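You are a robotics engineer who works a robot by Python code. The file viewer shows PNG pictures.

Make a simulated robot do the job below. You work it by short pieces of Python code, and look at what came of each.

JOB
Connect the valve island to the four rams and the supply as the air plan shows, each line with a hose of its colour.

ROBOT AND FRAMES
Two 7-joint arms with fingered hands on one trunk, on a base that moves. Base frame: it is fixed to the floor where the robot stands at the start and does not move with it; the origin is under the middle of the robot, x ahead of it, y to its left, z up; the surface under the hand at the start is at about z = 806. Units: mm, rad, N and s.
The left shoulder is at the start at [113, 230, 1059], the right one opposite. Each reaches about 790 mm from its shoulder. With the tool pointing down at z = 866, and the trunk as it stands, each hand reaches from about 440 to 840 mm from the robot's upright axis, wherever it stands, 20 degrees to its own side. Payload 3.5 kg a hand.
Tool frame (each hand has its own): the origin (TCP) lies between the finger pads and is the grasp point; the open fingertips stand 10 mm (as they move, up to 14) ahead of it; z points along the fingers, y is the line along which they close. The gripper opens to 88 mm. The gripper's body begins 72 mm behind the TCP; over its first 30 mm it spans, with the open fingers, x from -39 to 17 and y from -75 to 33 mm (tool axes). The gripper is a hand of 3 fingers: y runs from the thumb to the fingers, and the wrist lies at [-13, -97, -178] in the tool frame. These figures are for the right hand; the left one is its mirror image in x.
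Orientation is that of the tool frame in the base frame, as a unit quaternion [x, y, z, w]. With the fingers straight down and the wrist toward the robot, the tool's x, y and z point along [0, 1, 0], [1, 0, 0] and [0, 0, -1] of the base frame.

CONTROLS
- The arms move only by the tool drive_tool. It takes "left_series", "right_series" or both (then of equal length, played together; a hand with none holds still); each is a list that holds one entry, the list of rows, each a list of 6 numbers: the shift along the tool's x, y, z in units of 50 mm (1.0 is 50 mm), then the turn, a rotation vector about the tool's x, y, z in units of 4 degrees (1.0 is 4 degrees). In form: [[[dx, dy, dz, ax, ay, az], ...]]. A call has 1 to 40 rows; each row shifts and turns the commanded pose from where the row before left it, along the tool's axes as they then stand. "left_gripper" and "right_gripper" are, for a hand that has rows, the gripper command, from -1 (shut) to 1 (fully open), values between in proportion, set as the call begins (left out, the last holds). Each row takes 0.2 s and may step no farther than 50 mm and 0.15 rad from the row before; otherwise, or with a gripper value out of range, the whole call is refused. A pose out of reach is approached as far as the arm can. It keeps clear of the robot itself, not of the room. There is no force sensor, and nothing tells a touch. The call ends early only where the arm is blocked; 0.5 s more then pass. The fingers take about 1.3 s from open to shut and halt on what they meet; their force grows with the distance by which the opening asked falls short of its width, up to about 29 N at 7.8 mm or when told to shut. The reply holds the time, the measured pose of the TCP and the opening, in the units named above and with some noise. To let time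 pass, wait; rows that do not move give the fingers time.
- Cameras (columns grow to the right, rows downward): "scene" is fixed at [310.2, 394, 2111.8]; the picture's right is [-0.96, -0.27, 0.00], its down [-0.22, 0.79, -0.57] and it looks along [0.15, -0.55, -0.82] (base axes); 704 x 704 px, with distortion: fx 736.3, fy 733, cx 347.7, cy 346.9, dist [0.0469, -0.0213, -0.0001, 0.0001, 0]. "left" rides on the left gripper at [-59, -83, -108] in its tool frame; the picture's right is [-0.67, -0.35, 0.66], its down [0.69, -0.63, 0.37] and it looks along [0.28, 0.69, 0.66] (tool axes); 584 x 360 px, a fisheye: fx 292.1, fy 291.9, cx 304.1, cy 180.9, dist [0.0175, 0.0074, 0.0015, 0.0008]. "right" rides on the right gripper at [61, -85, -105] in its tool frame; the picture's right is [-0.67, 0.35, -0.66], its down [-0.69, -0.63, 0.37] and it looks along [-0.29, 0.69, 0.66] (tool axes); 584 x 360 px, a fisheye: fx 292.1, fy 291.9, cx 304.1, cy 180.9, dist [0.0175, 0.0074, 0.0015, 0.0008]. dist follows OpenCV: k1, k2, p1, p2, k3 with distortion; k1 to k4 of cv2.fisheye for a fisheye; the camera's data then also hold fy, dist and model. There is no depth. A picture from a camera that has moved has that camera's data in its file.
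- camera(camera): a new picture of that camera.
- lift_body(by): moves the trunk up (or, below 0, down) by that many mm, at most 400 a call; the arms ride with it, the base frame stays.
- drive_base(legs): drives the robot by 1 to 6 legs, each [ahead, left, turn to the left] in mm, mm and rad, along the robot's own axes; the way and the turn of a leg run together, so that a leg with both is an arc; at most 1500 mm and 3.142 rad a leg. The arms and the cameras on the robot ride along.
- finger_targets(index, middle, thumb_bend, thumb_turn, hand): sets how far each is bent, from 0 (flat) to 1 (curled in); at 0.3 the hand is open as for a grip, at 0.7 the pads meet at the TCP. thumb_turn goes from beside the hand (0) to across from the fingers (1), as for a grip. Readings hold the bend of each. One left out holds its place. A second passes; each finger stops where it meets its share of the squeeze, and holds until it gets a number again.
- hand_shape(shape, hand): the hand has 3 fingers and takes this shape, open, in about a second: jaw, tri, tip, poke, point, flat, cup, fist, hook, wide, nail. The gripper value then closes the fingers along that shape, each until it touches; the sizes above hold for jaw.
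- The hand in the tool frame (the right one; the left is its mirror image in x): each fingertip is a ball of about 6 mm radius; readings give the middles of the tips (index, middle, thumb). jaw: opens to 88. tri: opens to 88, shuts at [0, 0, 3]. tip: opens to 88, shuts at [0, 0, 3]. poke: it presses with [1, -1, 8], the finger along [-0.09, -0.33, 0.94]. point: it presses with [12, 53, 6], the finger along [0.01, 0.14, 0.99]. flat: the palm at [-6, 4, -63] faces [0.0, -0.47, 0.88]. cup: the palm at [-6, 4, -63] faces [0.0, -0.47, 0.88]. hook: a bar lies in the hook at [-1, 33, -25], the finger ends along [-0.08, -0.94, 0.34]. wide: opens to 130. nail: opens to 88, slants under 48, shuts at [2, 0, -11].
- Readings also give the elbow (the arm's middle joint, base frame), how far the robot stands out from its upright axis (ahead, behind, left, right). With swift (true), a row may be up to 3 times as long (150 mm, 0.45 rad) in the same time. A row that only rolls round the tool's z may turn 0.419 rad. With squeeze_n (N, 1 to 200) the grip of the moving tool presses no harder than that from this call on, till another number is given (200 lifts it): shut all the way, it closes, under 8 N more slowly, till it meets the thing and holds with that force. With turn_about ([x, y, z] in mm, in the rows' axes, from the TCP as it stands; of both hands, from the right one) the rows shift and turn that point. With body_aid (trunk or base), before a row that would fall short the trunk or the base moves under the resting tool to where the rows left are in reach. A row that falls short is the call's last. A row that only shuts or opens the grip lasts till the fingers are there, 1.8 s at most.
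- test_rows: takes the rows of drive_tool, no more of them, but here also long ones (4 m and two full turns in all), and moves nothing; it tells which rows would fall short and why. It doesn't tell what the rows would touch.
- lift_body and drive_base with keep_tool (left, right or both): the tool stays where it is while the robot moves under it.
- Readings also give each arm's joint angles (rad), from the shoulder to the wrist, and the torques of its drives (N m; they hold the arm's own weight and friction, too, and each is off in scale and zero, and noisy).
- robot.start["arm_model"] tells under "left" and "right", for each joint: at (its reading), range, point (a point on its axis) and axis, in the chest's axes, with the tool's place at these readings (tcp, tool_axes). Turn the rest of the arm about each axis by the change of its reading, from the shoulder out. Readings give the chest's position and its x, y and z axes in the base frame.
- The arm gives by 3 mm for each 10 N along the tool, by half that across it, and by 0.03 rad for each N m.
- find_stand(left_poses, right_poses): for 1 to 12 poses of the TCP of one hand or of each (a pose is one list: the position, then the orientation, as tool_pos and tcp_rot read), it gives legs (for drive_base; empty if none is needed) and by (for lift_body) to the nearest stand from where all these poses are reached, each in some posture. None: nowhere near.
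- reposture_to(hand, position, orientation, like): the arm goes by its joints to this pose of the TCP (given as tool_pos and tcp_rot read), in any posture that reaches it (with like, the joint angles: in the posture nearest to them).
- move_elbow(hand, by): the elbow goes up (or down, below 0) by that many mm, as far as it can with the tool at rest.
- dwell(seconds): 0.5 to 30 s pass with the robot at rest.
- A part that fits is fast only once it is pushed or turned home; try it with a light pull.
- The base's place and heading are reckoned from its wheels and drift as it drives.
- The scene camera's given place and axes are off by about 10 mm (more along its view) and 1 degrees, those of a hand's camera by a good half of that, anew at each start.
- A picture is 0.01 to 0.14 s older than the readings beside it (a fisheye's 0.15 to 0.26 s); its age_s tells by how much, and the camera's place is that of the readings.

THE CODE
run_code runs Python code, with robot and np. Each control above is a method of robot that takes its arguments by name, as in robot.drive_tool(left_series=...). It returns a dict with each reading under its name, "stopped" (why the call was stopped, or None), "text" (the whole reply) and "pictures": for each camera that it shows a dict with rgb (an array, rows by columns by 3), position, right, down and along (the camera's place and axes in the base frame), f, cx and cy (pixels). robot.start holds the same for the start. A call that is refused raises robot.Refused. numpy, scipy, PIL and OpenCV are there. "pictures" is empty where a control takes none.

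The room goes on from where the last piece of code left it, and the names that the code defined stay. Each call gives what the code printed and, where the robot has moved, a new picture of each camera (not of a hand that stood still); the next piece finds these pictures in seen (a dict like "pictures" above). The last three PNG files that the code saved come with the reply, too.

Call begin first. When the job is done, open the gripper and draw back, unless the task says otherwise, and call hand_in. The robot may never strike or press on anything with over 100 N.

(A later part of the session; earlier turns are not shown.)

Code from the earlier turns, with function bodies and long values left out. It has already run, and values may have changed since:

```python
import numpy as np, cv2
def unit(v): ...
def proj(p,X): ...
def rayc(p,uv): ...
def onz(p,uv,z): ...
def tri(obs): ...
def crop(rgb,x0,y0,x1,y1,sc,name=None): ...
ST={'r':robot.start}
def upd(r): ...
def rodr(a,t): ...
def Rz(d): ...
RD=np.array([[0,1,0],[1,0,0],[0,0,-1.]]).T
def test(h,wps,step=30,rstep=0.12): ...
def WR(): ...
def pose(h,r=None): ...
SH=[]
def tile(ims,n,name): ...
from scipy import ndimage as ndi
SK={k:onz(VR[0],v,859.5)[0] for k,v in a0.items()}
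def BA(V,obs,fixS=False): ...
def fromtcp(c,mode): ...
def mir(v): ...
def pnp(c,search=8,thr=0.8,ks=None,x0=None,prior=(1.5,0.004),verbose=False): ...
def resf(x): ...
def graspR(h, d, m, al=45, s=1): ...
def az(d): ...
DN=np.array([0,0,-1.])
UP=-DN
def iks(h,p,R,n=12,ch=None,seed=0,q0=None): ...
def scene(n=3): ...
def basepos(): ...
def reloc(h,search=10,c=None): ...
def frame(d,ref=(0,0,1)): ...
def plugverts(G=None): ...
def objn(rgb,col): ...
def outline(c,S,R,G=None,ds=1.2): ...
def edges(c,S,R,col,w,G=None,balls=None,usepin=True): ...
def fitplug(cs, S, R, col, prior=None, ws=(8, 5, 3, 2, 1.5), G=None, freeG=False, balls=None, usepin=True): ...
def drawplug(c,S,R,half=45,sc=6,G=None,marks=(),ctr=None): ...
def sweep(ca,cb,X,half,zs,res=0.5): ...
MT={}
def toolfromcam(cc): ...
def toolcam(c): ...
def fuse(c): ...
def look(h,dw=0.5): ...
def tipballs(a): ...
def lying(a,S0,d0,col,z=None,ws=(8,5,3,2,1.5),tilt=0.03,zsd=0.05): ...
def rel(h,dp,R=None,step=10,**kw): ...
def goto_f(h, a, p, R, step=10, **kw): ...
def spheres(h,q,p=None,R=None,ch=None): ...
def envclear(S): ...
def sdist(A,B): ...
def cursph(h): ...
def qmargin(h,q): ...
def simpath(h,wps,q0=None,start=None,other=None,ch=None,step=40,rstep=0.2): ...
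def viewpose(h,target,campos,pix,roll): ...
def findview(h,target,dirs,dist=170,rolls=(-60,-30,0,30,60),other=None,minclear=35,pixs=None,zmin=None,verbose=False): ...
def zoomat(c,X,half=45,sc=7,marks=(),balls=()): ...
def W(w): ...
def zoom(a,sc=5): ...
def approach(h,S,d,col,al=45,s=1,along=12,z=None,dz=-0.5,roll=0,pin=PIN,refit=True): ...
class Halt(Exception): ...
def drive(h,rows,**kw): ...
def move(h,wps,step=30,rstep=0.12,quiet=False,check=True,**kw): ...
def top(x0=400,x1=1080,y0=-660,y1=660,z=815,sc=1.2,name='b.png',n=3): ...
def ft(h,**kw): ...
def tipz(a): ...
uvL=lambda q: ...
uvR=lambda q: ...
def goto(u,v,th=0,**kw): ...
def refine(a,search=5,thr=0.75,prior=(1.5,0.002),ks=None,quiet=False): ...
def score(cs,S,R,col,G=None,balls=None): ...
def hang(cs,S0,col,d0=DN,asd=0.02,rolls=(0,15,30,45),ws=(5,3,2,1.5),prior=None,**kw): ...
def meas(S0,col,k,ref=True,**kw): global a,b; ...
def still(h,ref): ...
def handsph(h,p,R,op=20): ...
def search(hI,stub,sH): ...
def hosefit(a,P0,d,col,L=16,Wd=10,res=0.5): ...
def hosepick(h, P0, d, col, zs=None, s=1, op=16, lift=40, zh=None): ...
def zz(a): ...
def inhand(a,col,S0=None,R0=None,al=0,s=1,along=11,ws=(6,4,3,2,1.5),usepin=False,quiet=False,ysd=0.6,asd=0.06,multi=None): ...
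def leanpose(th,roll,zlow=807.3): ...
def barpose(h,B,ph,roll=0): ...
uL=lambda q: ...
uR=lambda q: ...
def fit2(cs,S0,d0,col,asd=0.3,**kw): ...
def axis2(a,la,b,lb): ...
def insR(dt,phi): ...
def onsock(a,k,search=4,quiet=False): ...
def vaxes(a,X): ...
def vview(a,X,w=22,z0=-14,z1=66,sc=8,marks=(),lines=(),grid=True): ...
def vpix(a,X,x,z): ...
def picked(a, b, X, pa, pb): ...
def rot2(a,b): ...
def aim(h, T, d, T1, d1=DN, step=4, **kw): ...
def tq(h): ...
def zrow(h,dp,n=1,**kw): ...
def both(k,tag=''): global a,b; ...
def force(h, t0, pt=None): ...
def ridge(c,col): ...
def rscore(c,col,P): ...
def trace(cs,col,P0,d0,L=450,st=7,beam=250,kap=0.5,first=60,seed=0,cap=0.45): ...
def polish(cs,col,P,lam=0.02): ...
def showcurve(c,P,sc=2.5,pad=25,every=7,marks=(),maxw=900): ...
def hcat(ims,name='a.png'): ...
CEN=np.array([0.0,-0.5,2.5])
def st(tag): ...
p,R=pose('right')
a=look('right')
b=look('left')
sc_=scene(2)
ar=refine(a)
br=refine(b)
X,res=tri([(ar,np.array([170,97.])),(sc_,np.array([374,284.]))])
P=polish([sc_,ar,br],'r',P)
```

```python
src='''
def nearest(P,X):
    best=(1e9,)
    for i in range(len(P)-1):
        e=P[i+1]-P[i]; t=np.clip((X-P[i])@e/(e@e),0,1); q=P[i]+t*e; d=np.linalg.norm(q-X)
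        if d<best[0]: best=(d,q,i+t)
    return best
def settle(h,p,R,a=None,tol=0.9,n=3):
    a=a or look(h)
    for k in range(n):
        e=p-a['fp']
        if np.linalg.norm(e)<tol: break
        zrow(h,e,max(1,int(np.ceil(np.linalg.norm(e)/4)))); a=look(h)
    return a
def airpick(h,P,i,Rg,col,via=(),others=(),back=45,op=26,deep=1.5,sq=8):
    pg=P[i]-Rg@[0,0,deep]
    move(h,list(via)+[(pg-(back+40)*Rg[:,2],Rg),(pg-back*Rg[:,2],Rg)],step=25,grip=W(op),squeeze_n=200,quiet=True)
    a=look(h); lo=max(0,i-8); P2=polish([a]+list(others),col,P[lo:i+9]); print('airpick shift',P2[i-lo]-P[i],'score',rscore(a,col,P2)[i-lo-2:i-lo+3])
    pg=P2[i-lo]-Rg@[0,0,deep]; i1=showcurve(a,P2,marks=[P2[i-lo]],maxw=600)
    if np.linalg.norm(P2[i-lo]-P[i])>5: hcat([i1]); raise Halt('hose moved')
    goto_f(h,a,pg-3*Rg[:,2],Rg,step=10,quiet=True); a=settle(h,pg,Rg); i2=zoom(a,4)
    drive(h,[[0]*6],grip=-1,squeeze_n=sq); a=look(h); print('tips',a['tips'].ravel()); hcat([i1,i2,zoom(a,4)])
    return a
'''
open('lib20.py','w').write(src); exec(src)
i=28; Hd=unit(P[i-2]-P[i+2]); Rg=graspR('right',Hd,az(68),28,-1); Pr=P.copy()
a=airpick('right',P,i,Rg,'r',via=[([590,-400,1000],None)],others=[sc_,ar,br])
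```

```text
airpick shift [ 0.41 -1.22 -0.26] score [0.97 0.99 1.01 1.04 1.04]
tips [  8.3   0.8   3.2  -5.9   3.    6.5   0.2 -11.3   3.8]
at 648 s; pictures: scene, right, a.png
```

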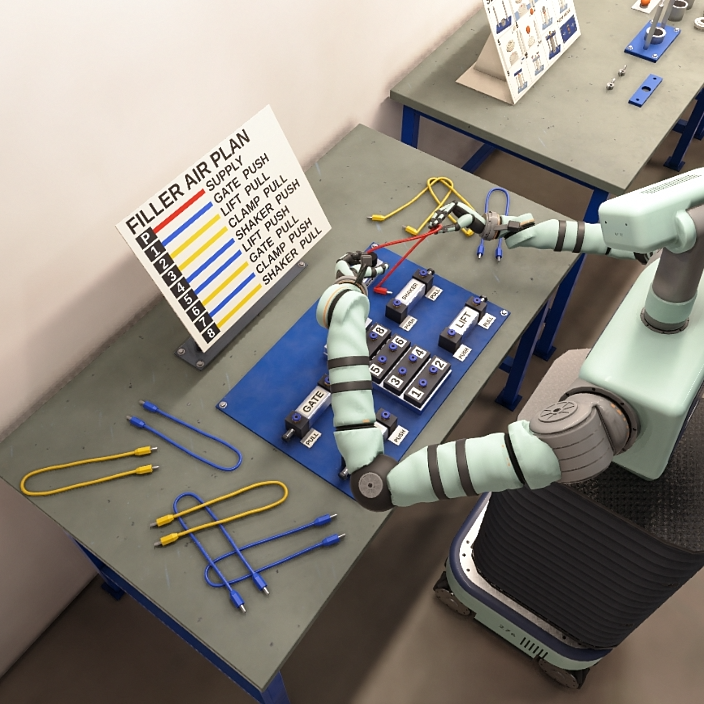

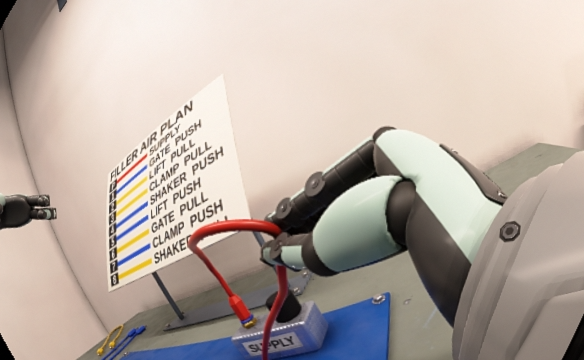

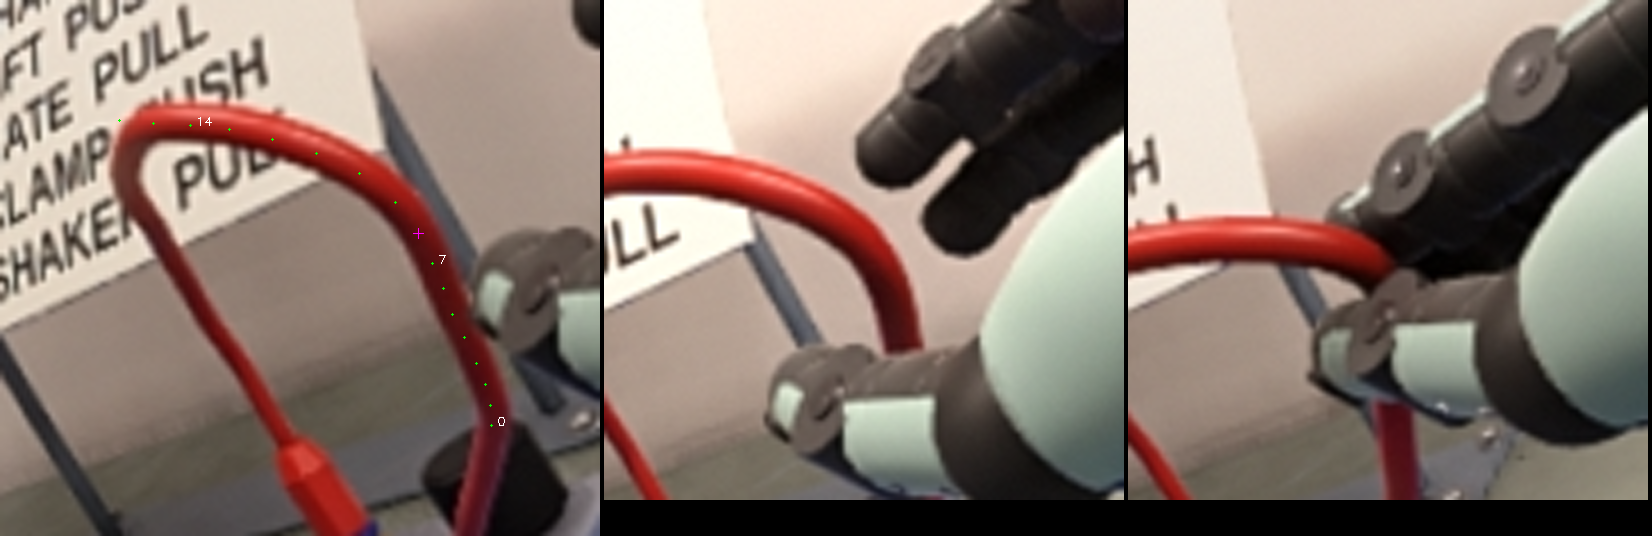

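```python
psi=-35; Rb=graspR('left',DN,az(psi),60,1)
move('left',[([640,30,1040],None),([630,0,990],Rb)],step=30,grip=W(34),squeeze_n=200)
p,R=pose('right')
move('right',[(p+[0,5,75],R),([715,-255,1075],Rz(35)@R)],step=14,rstep=0.07)
a=look('right',1.0); b=look('left'); sc_=scene(2); print(a['tips'].ravel())
P=trace([sc_,a,b],'r',a['fp']+a['fR']@[-16,0,10],a['fR']@[-0.8,0,0.6],L=200,first=40); print(P[::3].round(0))
hcat([showcurve(sc_,P),showcurve(a,P),showcurve(b,P)])
```

```text
left at [630.27  -0.23 990.6 ] err [ 0.27 -0.23  0.6 ] rot 0.3 w 34.8 margin 0.70
right at [ 715.22 -253.91 1074.8 ] err [ 0.22  1.09 -0.2 ] rot 0.5 w 0.0 margin 0.86
[  7.6   0.4   2.6  -5.9   3.    6.5   0.2 -11.3   3.8]
[[ 713. -243. 1058.]
 [ 712. -230. 1043.]
 [ 711. -222. 1024.]
 [ 705. -218. 1004.]
 [ 699. -214.  984.]
 [ 693. -210.  964.]
 [ 690. -207.  944.]
 [ 687. -208.  923.]
 [ 685. -210.  902.]
 [ 685. -211.  881.]]
at 660 s; pictures: scene, right, left, a.png
```

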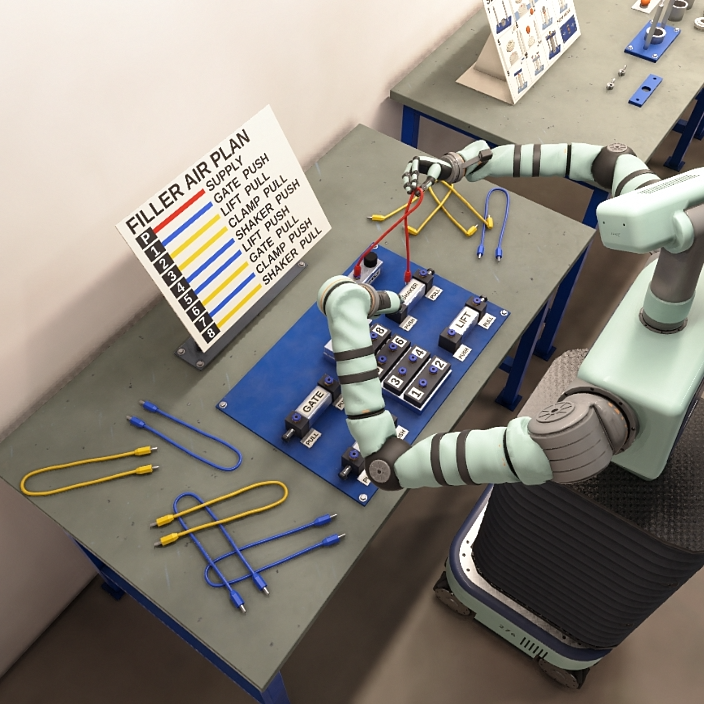

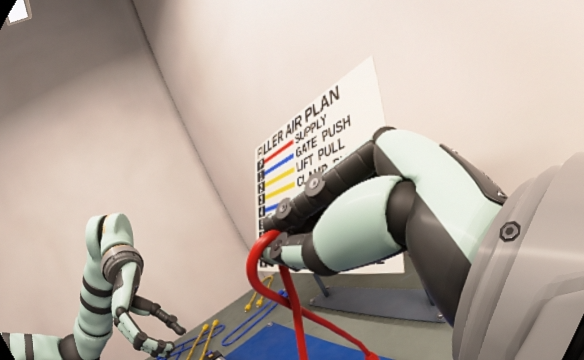

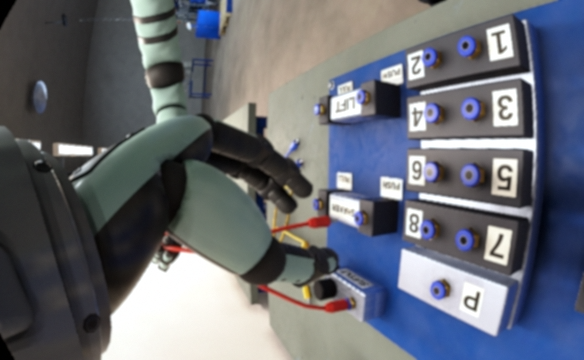

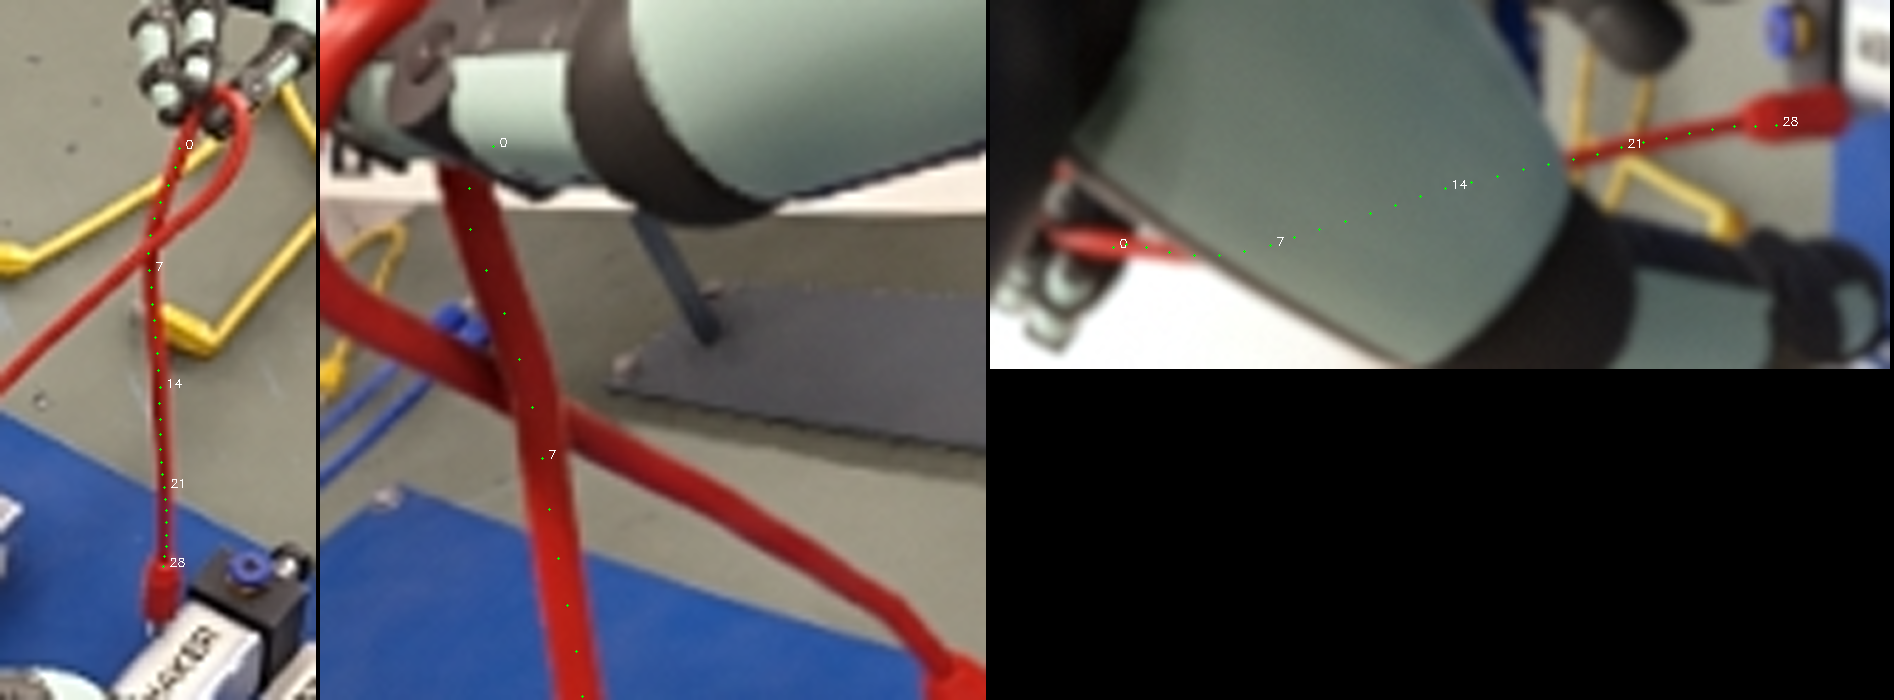

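```python
p,R=pose('right'); A=rodr(unit(np.cross(R[:,2],UP)),np.radians(15))
move('right',[(p+[15,10,28],R),([745,-215,1108],A@R)],step=10,rstep=0.06)
a=look('right',1.5); b=look('left'); sc_=scene(2); print(a['tips'].ravel())
P=trace([sc_,a,b],'r',a['fp']+a['fR']@[-16,0,10],a['fR']@[-0.8,0,0.6],L=200,first=40); print(P[::3].round(0))
hcat([showcurve(sc_,P),showcurve(b,P)])
```

```text
right at [ 747.72 -214.69 1106.9 ] err [ 2.72  0.31 -1.1 ] rot 0.5 w 0.0 margin 0.86
[  7.6   0.4   2.6  -5.2   2.7   5.1   0.2 -11.3   3.8]
[[ 748. -199. 1096.]
 [ 742. -198. 1077.]
 [ 741. -196. 1056.]
 [ 744. -186. 1038.]
 [ 744. -172. 1023.]
 [ 748. -163. 1005.]
 [ 754. -161.  985.]
 [ 761. -161.  965.]
 [ 769. -161.  945.]
 [ 775. -158.  925.]]
at 664 s; pictures: scene, right, a.png
```

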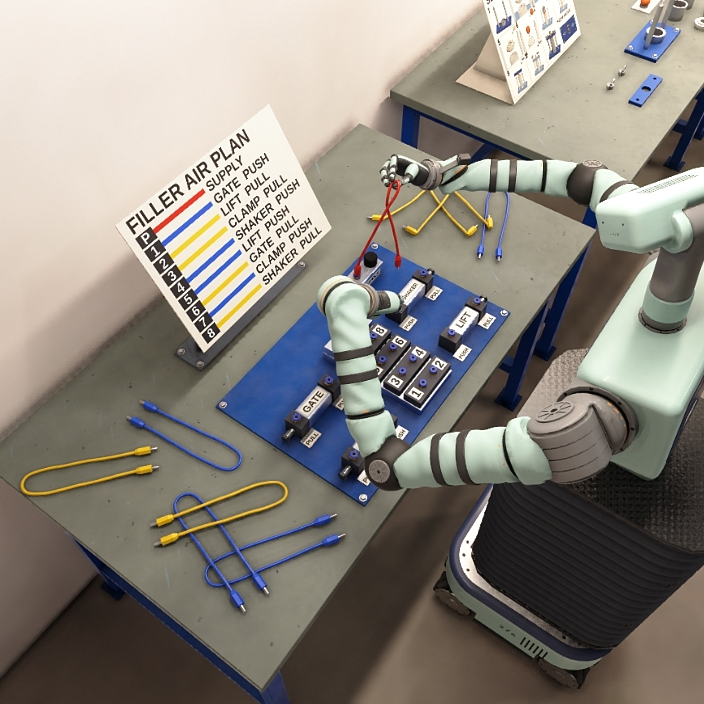

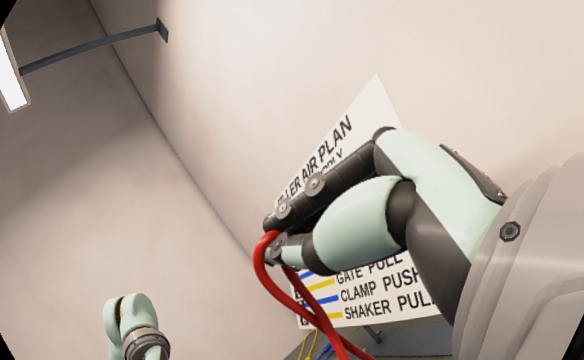

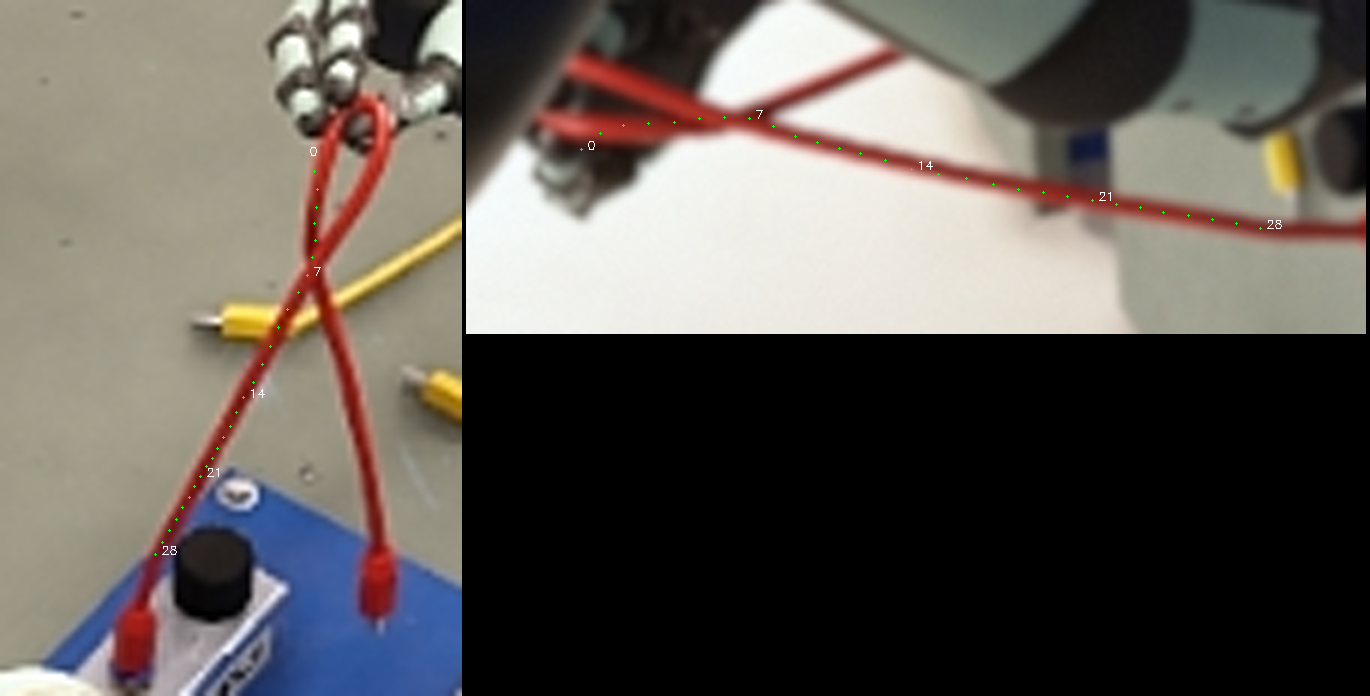

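```python
src='''
def omap(c,col):
    x=c['rgb'].astype(np.float32); s=x.sum(2)/3+25; r,g,b=x[...,0],x[...,1],x[...,2]
    if col=='r': o=(r-np.maximum(g,b))/s
    elif col=='y': o=(np.minimum(r,g*1.15)-b)/s-np.maximum(r-1.6*g,0)/s*2
    else: o=(b-0.5*r-0.5*g)/s
    return np.clip(o,0,1.0).astype(np.float32)
def findplug(cs,col,X0,rad=(30,30,30),st=2.):
    G=np.stack(np.meshgrid(*[np.arange(-r,r+.1,st) for r in rad],indexing='ij'),-1).reshape(-1,3)+np.asarray(X0,float); s=np.zeros(len(G))
    for c in cs:
        o=cv2.GaussianBlur(omap(c,col),(0,0),0.7); e,v=vaxes(c,X0); dn=unit(np.asarray(X0,float)-c['position']); k=abs(dn[2])/max(np.hypot(*dn[:2]),0.2)
        def S(pts): return np.mean([ndi.map_coordinates(o,proj(c,G+x*e+z*UP)[:,::-1].T,order=1,cval=0.) for x,z in pts],0)
        s+=S([(x,z) for x in (-4.5,4.5) for z in (0,7,14,21)])-S([(x,z) for x in (-10.5,10.5) for z in (3,18)]+[(x,z) for x in (-6,6) for z in (-4-6*k,34+3*k)])
    i=np.argmax(s); return G[i],float(s[i])
def seepose(h,R,X,dist=200,pix=None):
    t,Rm=MT[h]; c0=SH[0] if SH[0]['h']==h else SH[1]; pix=pix or ((215,200) if h=='right' else (385,198))
    v=Rm@rayc(c0,pix)[0]; return np.asarray(X,float)-R@(t+dist*v)
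'''
open('lib21.py','w').write(src); exec(src)
X=onz(sc_,[[398.5,262]],905)[0]; print(X)
pv=seepose('left',Rb,X,215); print(pv)
move('left',[(pv,Rb)],step=25,grip=W(34))
b=look('left'); sc_=scene(1); br=refine(b)
S0,s=findplug([br,sc_],'r',X+[0,0,-10]); print(S0,s)
S1,R1,info=hang([br,sc_],S0,'r')[:3]; print(S1,info['rms'],info['n'])
tile([drawplug(br,S1,R1),drawplug(sc_,S1,R1,half=18,sc=15)],2,'a.png')
```

```text
[ 704.72 -200.82  905.  ]
[ 710.33 -175.63  981.88]
left at [ 709.89 -176.44  983.1 ] err [-0.43 -0.82  1.22] rot 0.3 w 34.6 margin 0.58
left refine [('Ss', 0.91), ('Sl', 0.89), ('Ll', 0.76)] [0.45 0.5  1.01] 0.11
[ 710.72 -208.82  889.  ] 1.5640722513198853
[ 710.51 -208.67  886.64] 0.2125026580364173 [64, 20]
at 668 s; pictures: scene, left, a.png
```

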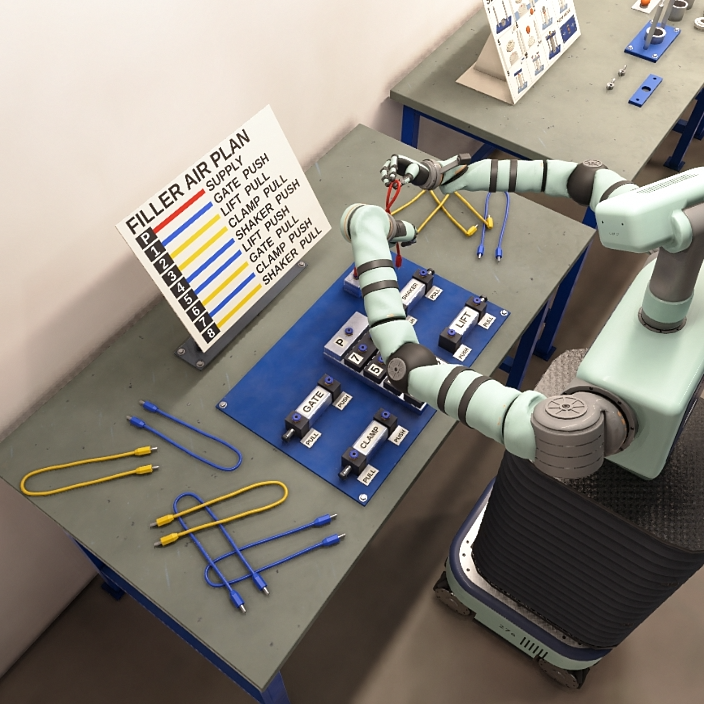

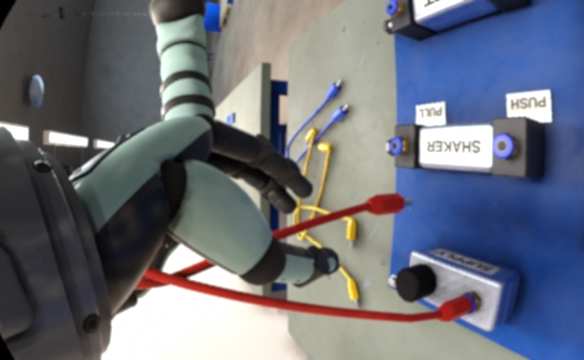

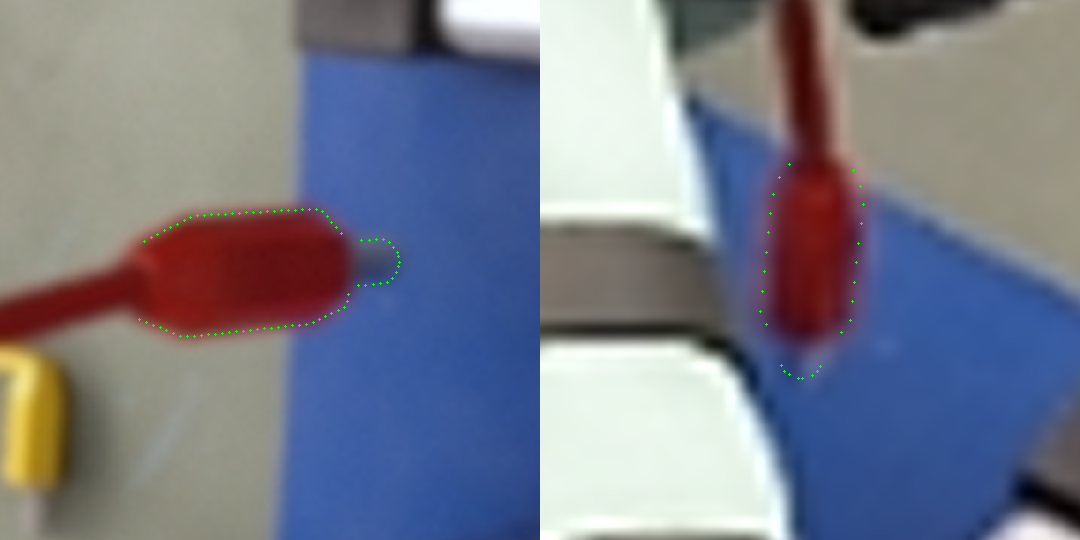

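```python
def gpose(h,S,Rb,along=14):
    return np.asarray(S,float)+[0,0,along]-Rb@CEN
b0=br; pb=gpose('left',S1,Rb); off=pose('left')[0]-b['fp']
move('left',[(pb+off-30*az(psi)+[0,0,30],Rb),(pb+off-12*az(psi)+[0,0,8],Rb)],step=12,quiet=True); b1=look('left'); b1r=refine(b1)
S2,R2,info=hang([b0,b1r],S1,'r',balls=None)[:3]; print(S2,info['rms'],info['n'])
pb=gpose('left',S2,Rb); b2=settle('left',pb,Rb,b1); b2r=refine(b2)
S3,R3,info=hang([b0,b2r],S2,'r')[:3]; print(S3,info['rms'],info['n'],b2['fR'].T@(S3+[0,0,14]-b2['fp']),b2r['fR'].T@(S3+[0,0,14]-b2r['fp']))
tile([drawplug(b0,S3,R3),drawplug(b1r,S3,R3),drawplug(b2r,S3,R3)],3,'a.png')
```

```text
left refine [('Ss', 0.88), ('Sl', 0.81)] [ 0.45  1.04 -0.17] 0.04
[ 712.62 -218.83  880.45] 0.36159119999251926 [62, 89]
left refine [('Ss', 0.87), ('Sl', 0.84)] [ 0.54 -0.1   0.2 ] 0.05
[ 710.   -212.21  884.58] 0.3802026596986355 [61, 97] [-3.81 -4.08 -3.73] [-4.26 -4.02 -3.71]
at 673 s; pictures: scene, left, a.png
```

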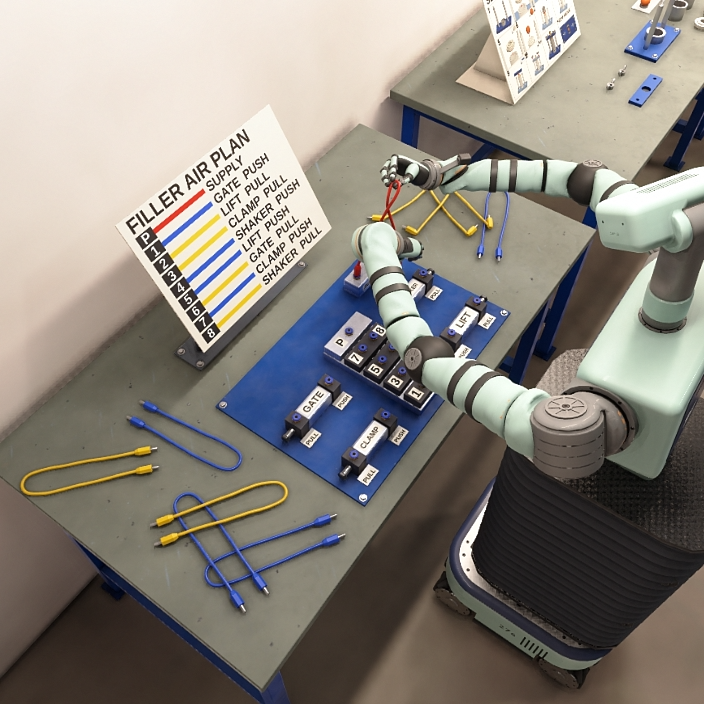

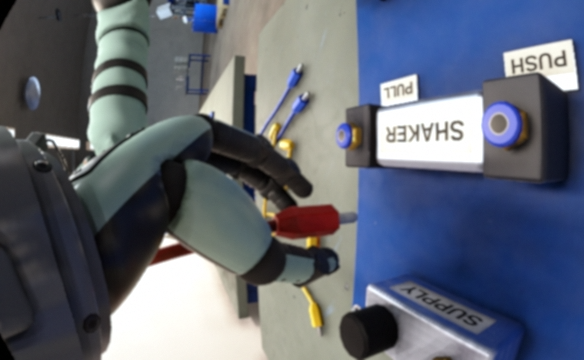

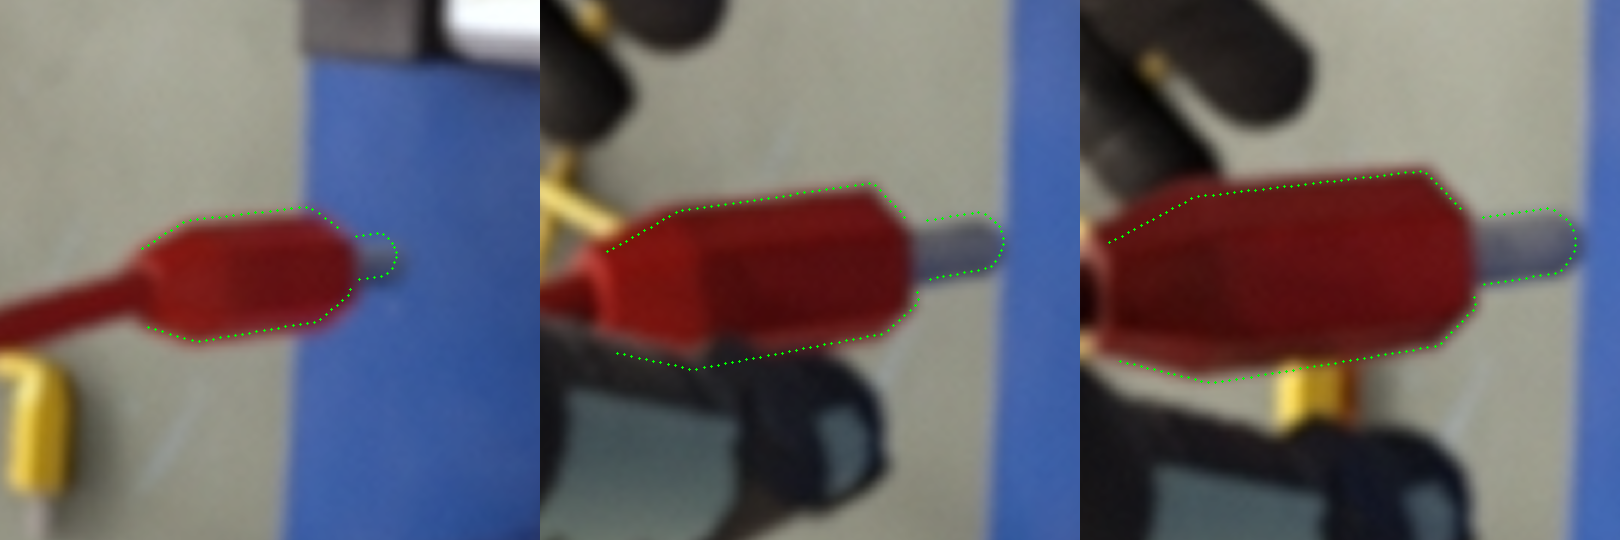

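```python
for nm,cs in [('b0',[b0]),('b1',[b1r]),('b2',[b2r]),('all',[b0,b1r,b2r]),('12',[b1r,b2r])]:
    for dd in [-5,0,5]:
        v=unit(S1-cs[-1]['position']); S4,R4,info=hang(cs,S1+dd*v,'r',asd=0.05)[:3]; print(nm,dd,S4,R4[:,2],round(info['rms'],3),info['n'],round(score(cs,S4,R4,'r'),1))
print(b0['position'],b1r['position'],b2r['position'])
```

```text
b0 -5 [ 711.2  -212.41  882.53] [-0.01  0.07 -1.  ] 0.174 [65] 34.1
b0 0 [ 711.2  -212.47  882.47] [-0.01  0.07 -1.  ] 0.174 [65] 34.1
b0 5 [ 711.2  -212.47  882.47] [-0.01  0.07 -1.  ] 0.17 [65] 34.0
b1 -5 [ 712.38 -217.3   881.86] [ 0.05  0.04 -1.  ] 0.287 [89] 23.0
b1 0 [ 712.37 -217.26  881.88] [ 0.05  0.04 -1.  ] 0.284 [89] 23.0
b1 5 [ 712.36 -217.29  881.85] [ 0.05  0.04 -1.  ] 0.286 [89] 23.0
b2 -5 [ 709.1  -208.05  887.66] [ 0.01  0.03 -1.  ] 0.225 [102] 16.4
b2 0 [ 709.1  -208.01  887.66] [ 0.01  0.03 -1.  ] 0.224 [102] 16.4
b2 5 [ 709.1  -208.05  887.65] [ 0.01  0.03 -1.  ] 0.226 [102] 16.4
all -5 [ 709.64 -209.12  887.05] [ 0.    0.06 -1.  ] 0.402 [64, 96, 102] 19.5
all 0 [ 709.69 -209.25  886.95] [ 0.    0.07 -1.  ] 0.399 [65, 96, 102] 19.5
all 5 [ 709.7  -209.27  886.95] [ 0.    0.06 -1.  ] 0.4 [65, 96, 102] 19.5
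12 -5 [ 708.8  -207.53  888.2 ] [ 0.03 -0.06 -1.  ] 0.291 [95, 102] 17.5
12 0 [ 708.24 -204.26  890.25] [ 0.01  0.02 -1.  ] 0.28 [99, 107] 17.4
12 5 [ 708.79 -207.56  888.22] [ 0.03 -0.06 -1.  ] 0.297 [95, 101] 17.5
[ 675.25  -42.03 1047.31] [666.17 -66.46 975.86] [678.59 -83.64 961.19]
at 673 s; pictures: none, as the robot has not moved
```

```python
def unz(c,ctr,q,half=45,sc=6): return proj(c,ctr)[0]+np.array(q)/sc-half
ctr=S3-R3[:,2]*8
obs=[(b0,unz(b0,ctr,(383,263))),(b1r,unz(b1r,ctr,(436,243))),(b2r,unz(b2r,ctr,(473,241)))]
for o in [obs,obs[::2],obs[:2]]:
    X,res=tri(o); print(X+[0,0,11.4],res)
sc_=scene(1); a=look('right')
tile([zoomat(sc_,S3,25,10,marks=[S1]),zoomat(a,S3,50,5,marks=[S1])],2,'a.png')
```

```text
[ 709.71 -211.29  884.07] [-0.4  -1.08  0.86  0.15 -0.5   0.58]
[ 709.98 -212.07  883.09] [-0.26 -0.97  0.16  0.64]
[ 709.67 -210.23  885.21] [-0.45 -0.87  0.33  0.66]
at 674 s; pictures: scene, a.png
```

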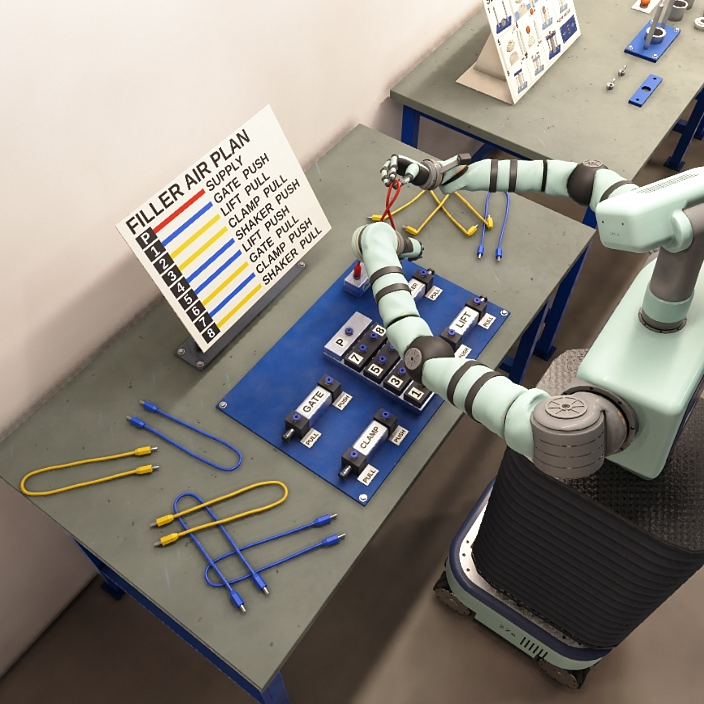

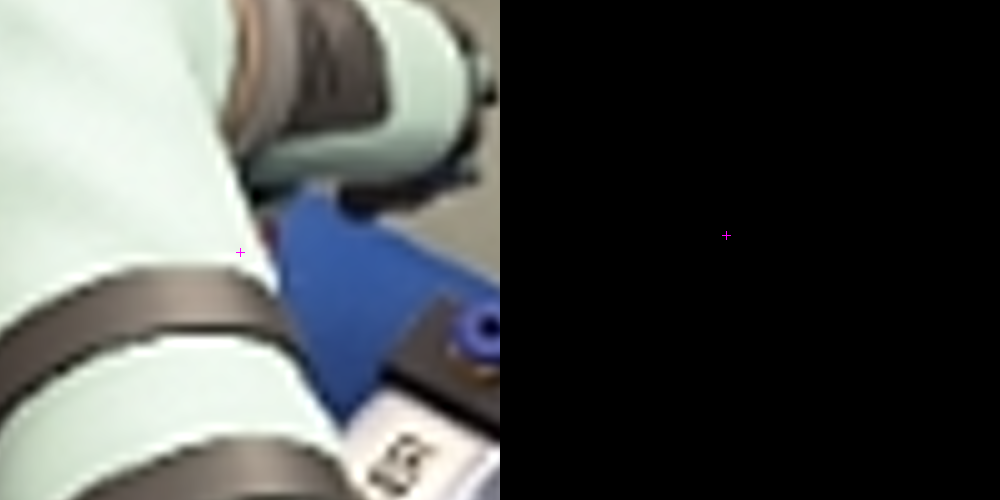

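```python
Sg=np.array([709.6,-210.3,885.3]); pb=gpose('left',Sg,Rb,13.5)
b=settle('left',pb,Rb,look('left')); print(b['fp']-pb); ims=[zoom(b,4)]
drive('left',[[0]*6],grip=-1,squeeze_n=8)
b=look('left',1.0); print(ST['r']['left_grip_width'],b['tips'].ravel()); ims.append(zoom(b,4))
drive('left',[[0]*6]*2,grip=-1,squeeze_n=14)
for i in range(2):
    b=look('left',1.5); print(ST['r']['left_grip_width'],b['tips'].ravel()); ims.append(zoom(b,4))
tile(ims,2,'a.png')
```

```text
[ 0.12 -0.24 -0.31]
6.4 [ -8.1  10.6   3.    6.8   3.8   2.6   0.4 -10.5   2.9]
5.7 [-7.2  9.8  4.7  8.4  1.8  1.8 -0.6 -9.7  2.5]
5.9 [-7.3  9.9  3.9  8.5  3.   2.5 -0.6 -9.7  2.5]
at 684 s; pictures: scene, left, a.png
```

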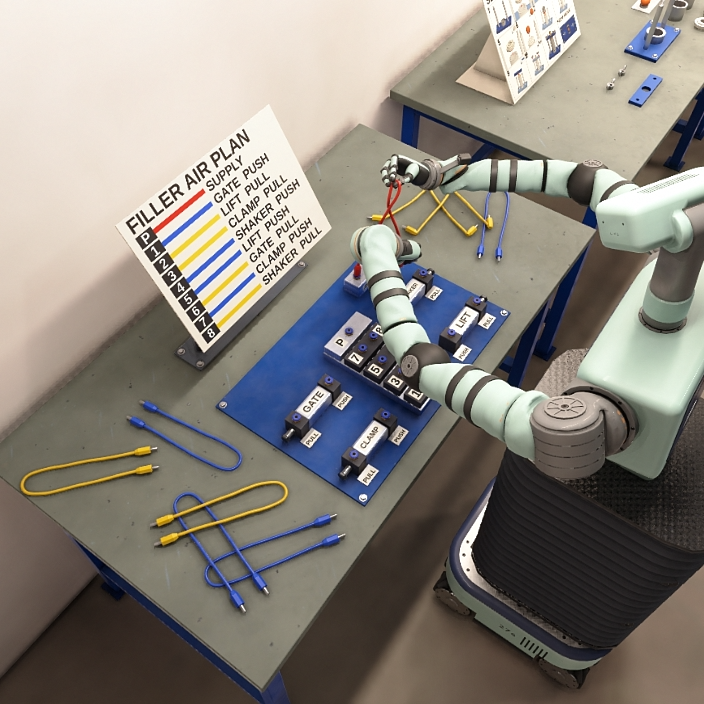

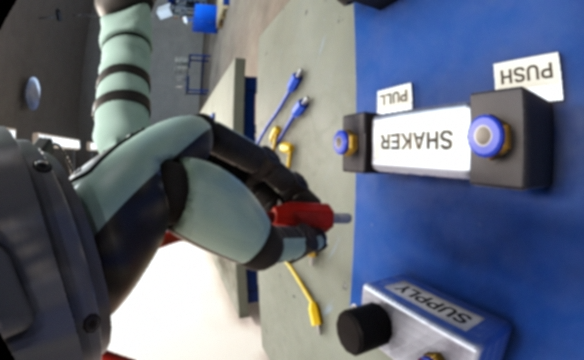

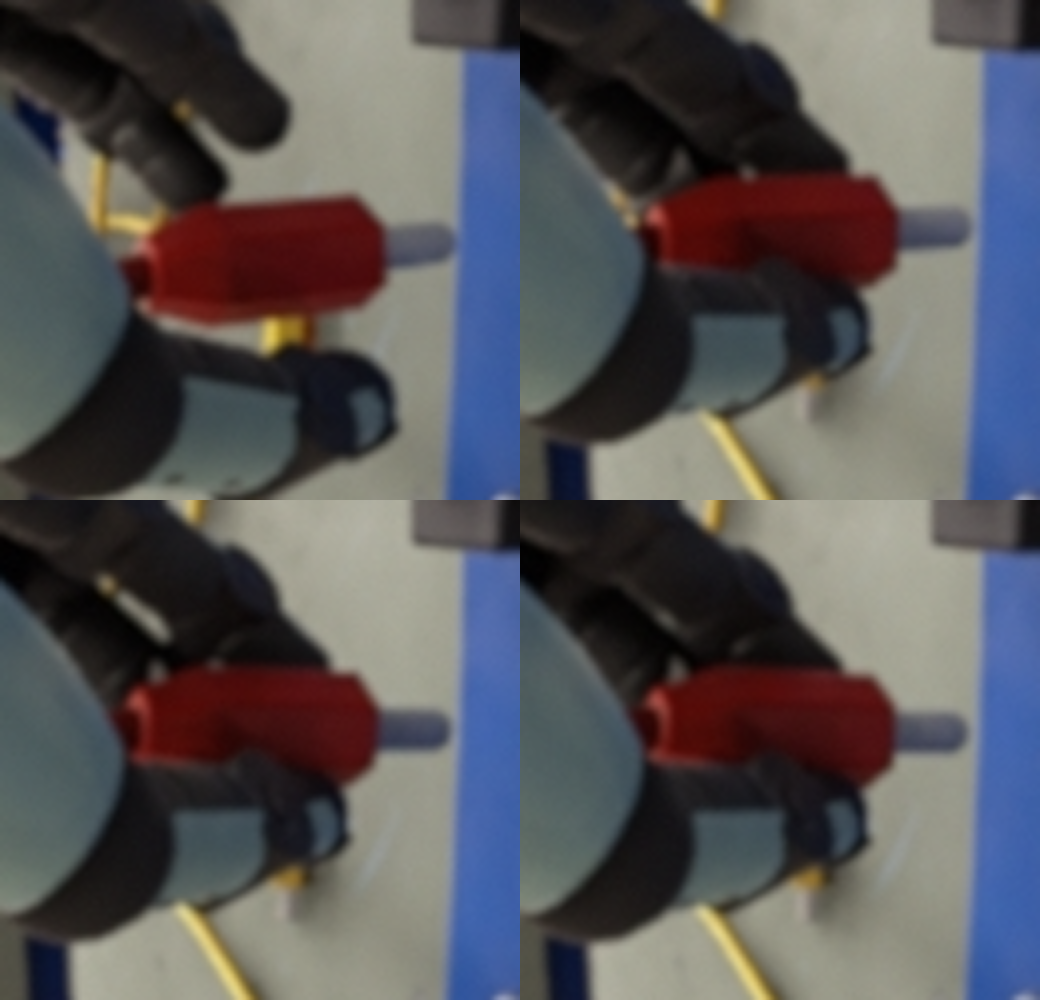

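```python
drive('left',[[0]*6]*2,grip=W(30),squeeze_n=8)
Sg=np.array([708.7,-207.3,887.9]); pb=gpose('left',Sg,Rb,13.5)
b=settle('left',pb,Rb,look('left')); b=look('left',1.0); print(b['fp']-pb); ims=[zoom(b,4)]
S4,R4,info=hang([b],Sg,'r',asd=0.05)[:3]; print(S4,R4[:,2],info['rms'],b['fR'].T@(S4+[0,0,13.5]-b['fp']))
drive('left',[[0]*6],grip=-1,squeeze_n=8)
b=look('left',1.0); print(ST['r']['left_grip_width'],b['tips'].ravel()); ims.append(zoom(b,4))
drive('left',[[0]*6]*2,grip=-1,squeeze_n=14)
for i in range(2):
    b=look('left',1.5); print(ST['r']['left_grip_width'],b['tips'].ravel()); ims.append(zoom(b,4))
tile(ims,2,'a.png')
```

```text
[ 0.48 -0.35  1.16]
[ 708.86 -209.61  886.58] [-0.1 -0.  -1. ] 0.2513056582751677 [-0.49  1.27  5.08]
5.9 [ -8.8   7.7   4.5   6.9   8.8   3.3   0.6 -12.2   3.1]
5.5 [ -7.9   6.3   3.1   8.2   7.7   2.9   0.2 -10.2   1.8]
5.6 [-7.9  6.3  3.1  8.2  7.7  2.9  0.5 -9.7  2.1]
at 698 s; pictures: scene, left, a.png
```

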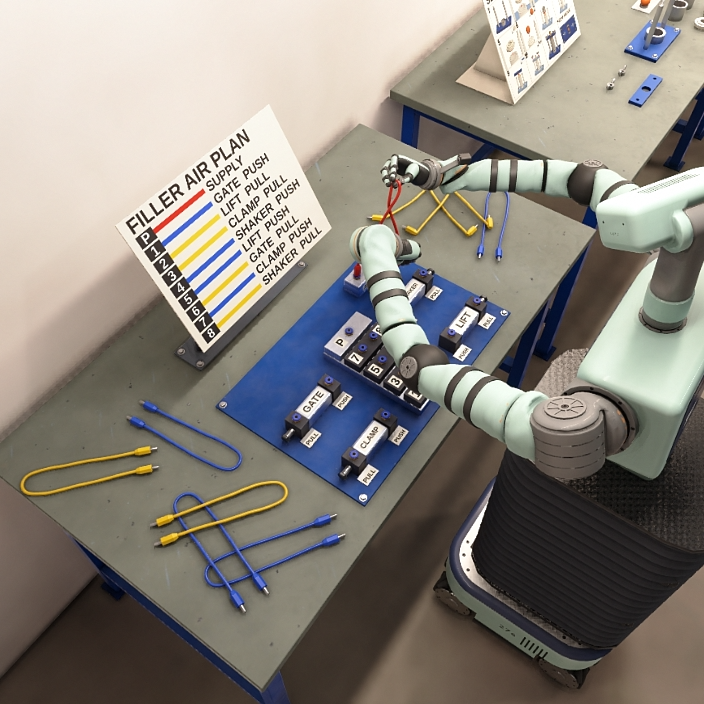

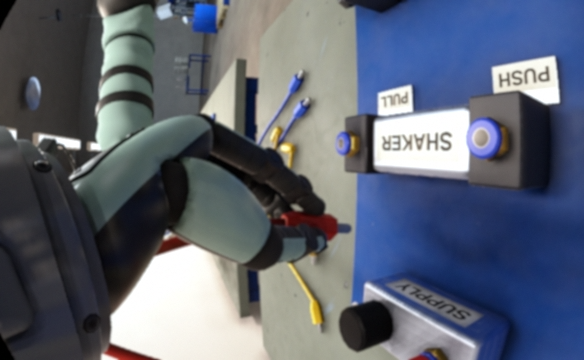

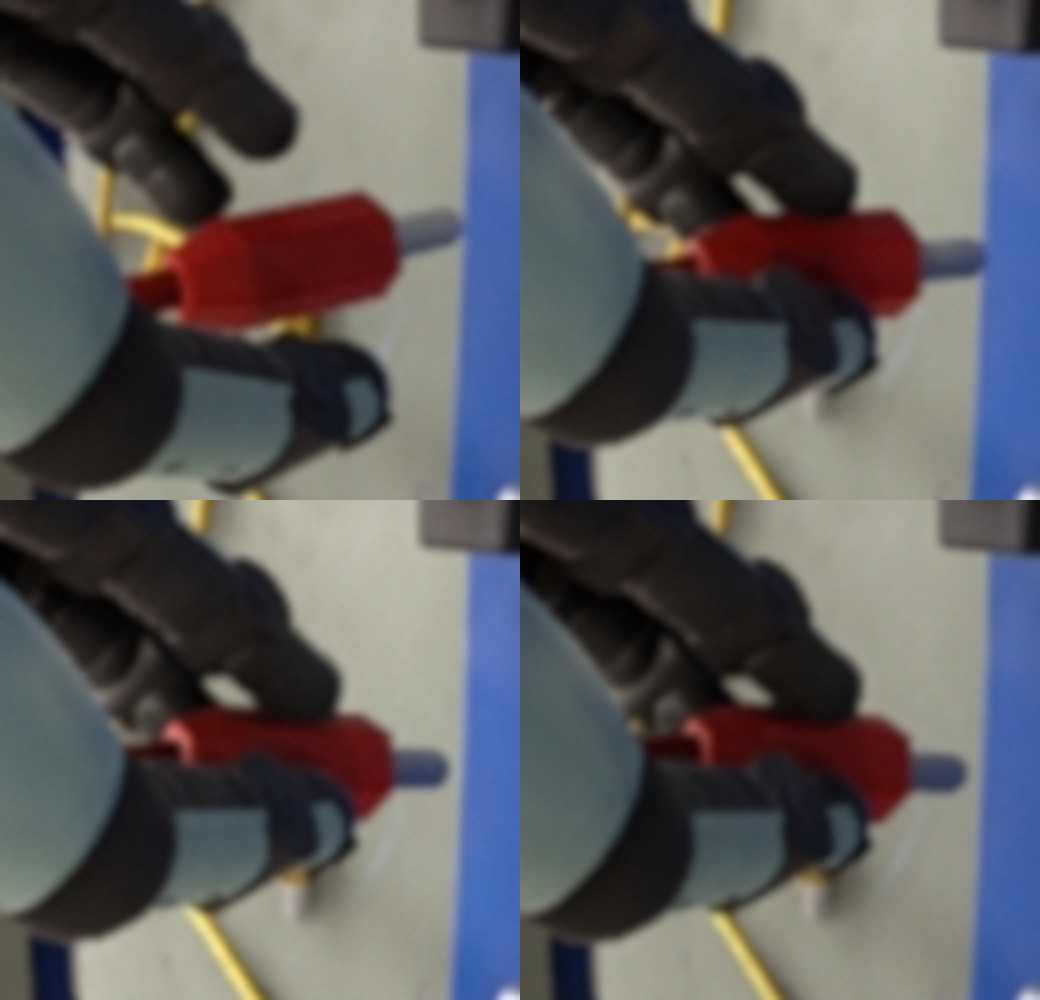

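```python
ims=[]
def wl(tag=''):
    global b
    b=look('left',0.7); print(tag,ST['r']['left_grip_width'],b['tips'].ravel()); ims.append(zoom(b,4))
wl('t0')
rel('right',[0,-15,-15],step=6,quiet=True); wl('eased')
upd(robot.dwell(seconds=2)); wl('later')
sc_=scene(1); ims.append(crop(sc_['rgb'],330,170,460,295,4))
tile(ims,2,'a.png')
```

```text
t0 5.8 [-7.9  6.3  3.1  7.   8.8  2.9  0.5 -9.7  2.1]
eased 5.9 [-7.9  6.3  3.1  7.   8.8  2.9  0.5 -9.7  2.1]
later 5.9 [-7.9  6.3  3.1  7.   8.8  2.9  0.5 -9.7  2.1]
at 708 s; pictures: scene, right, a.png
```

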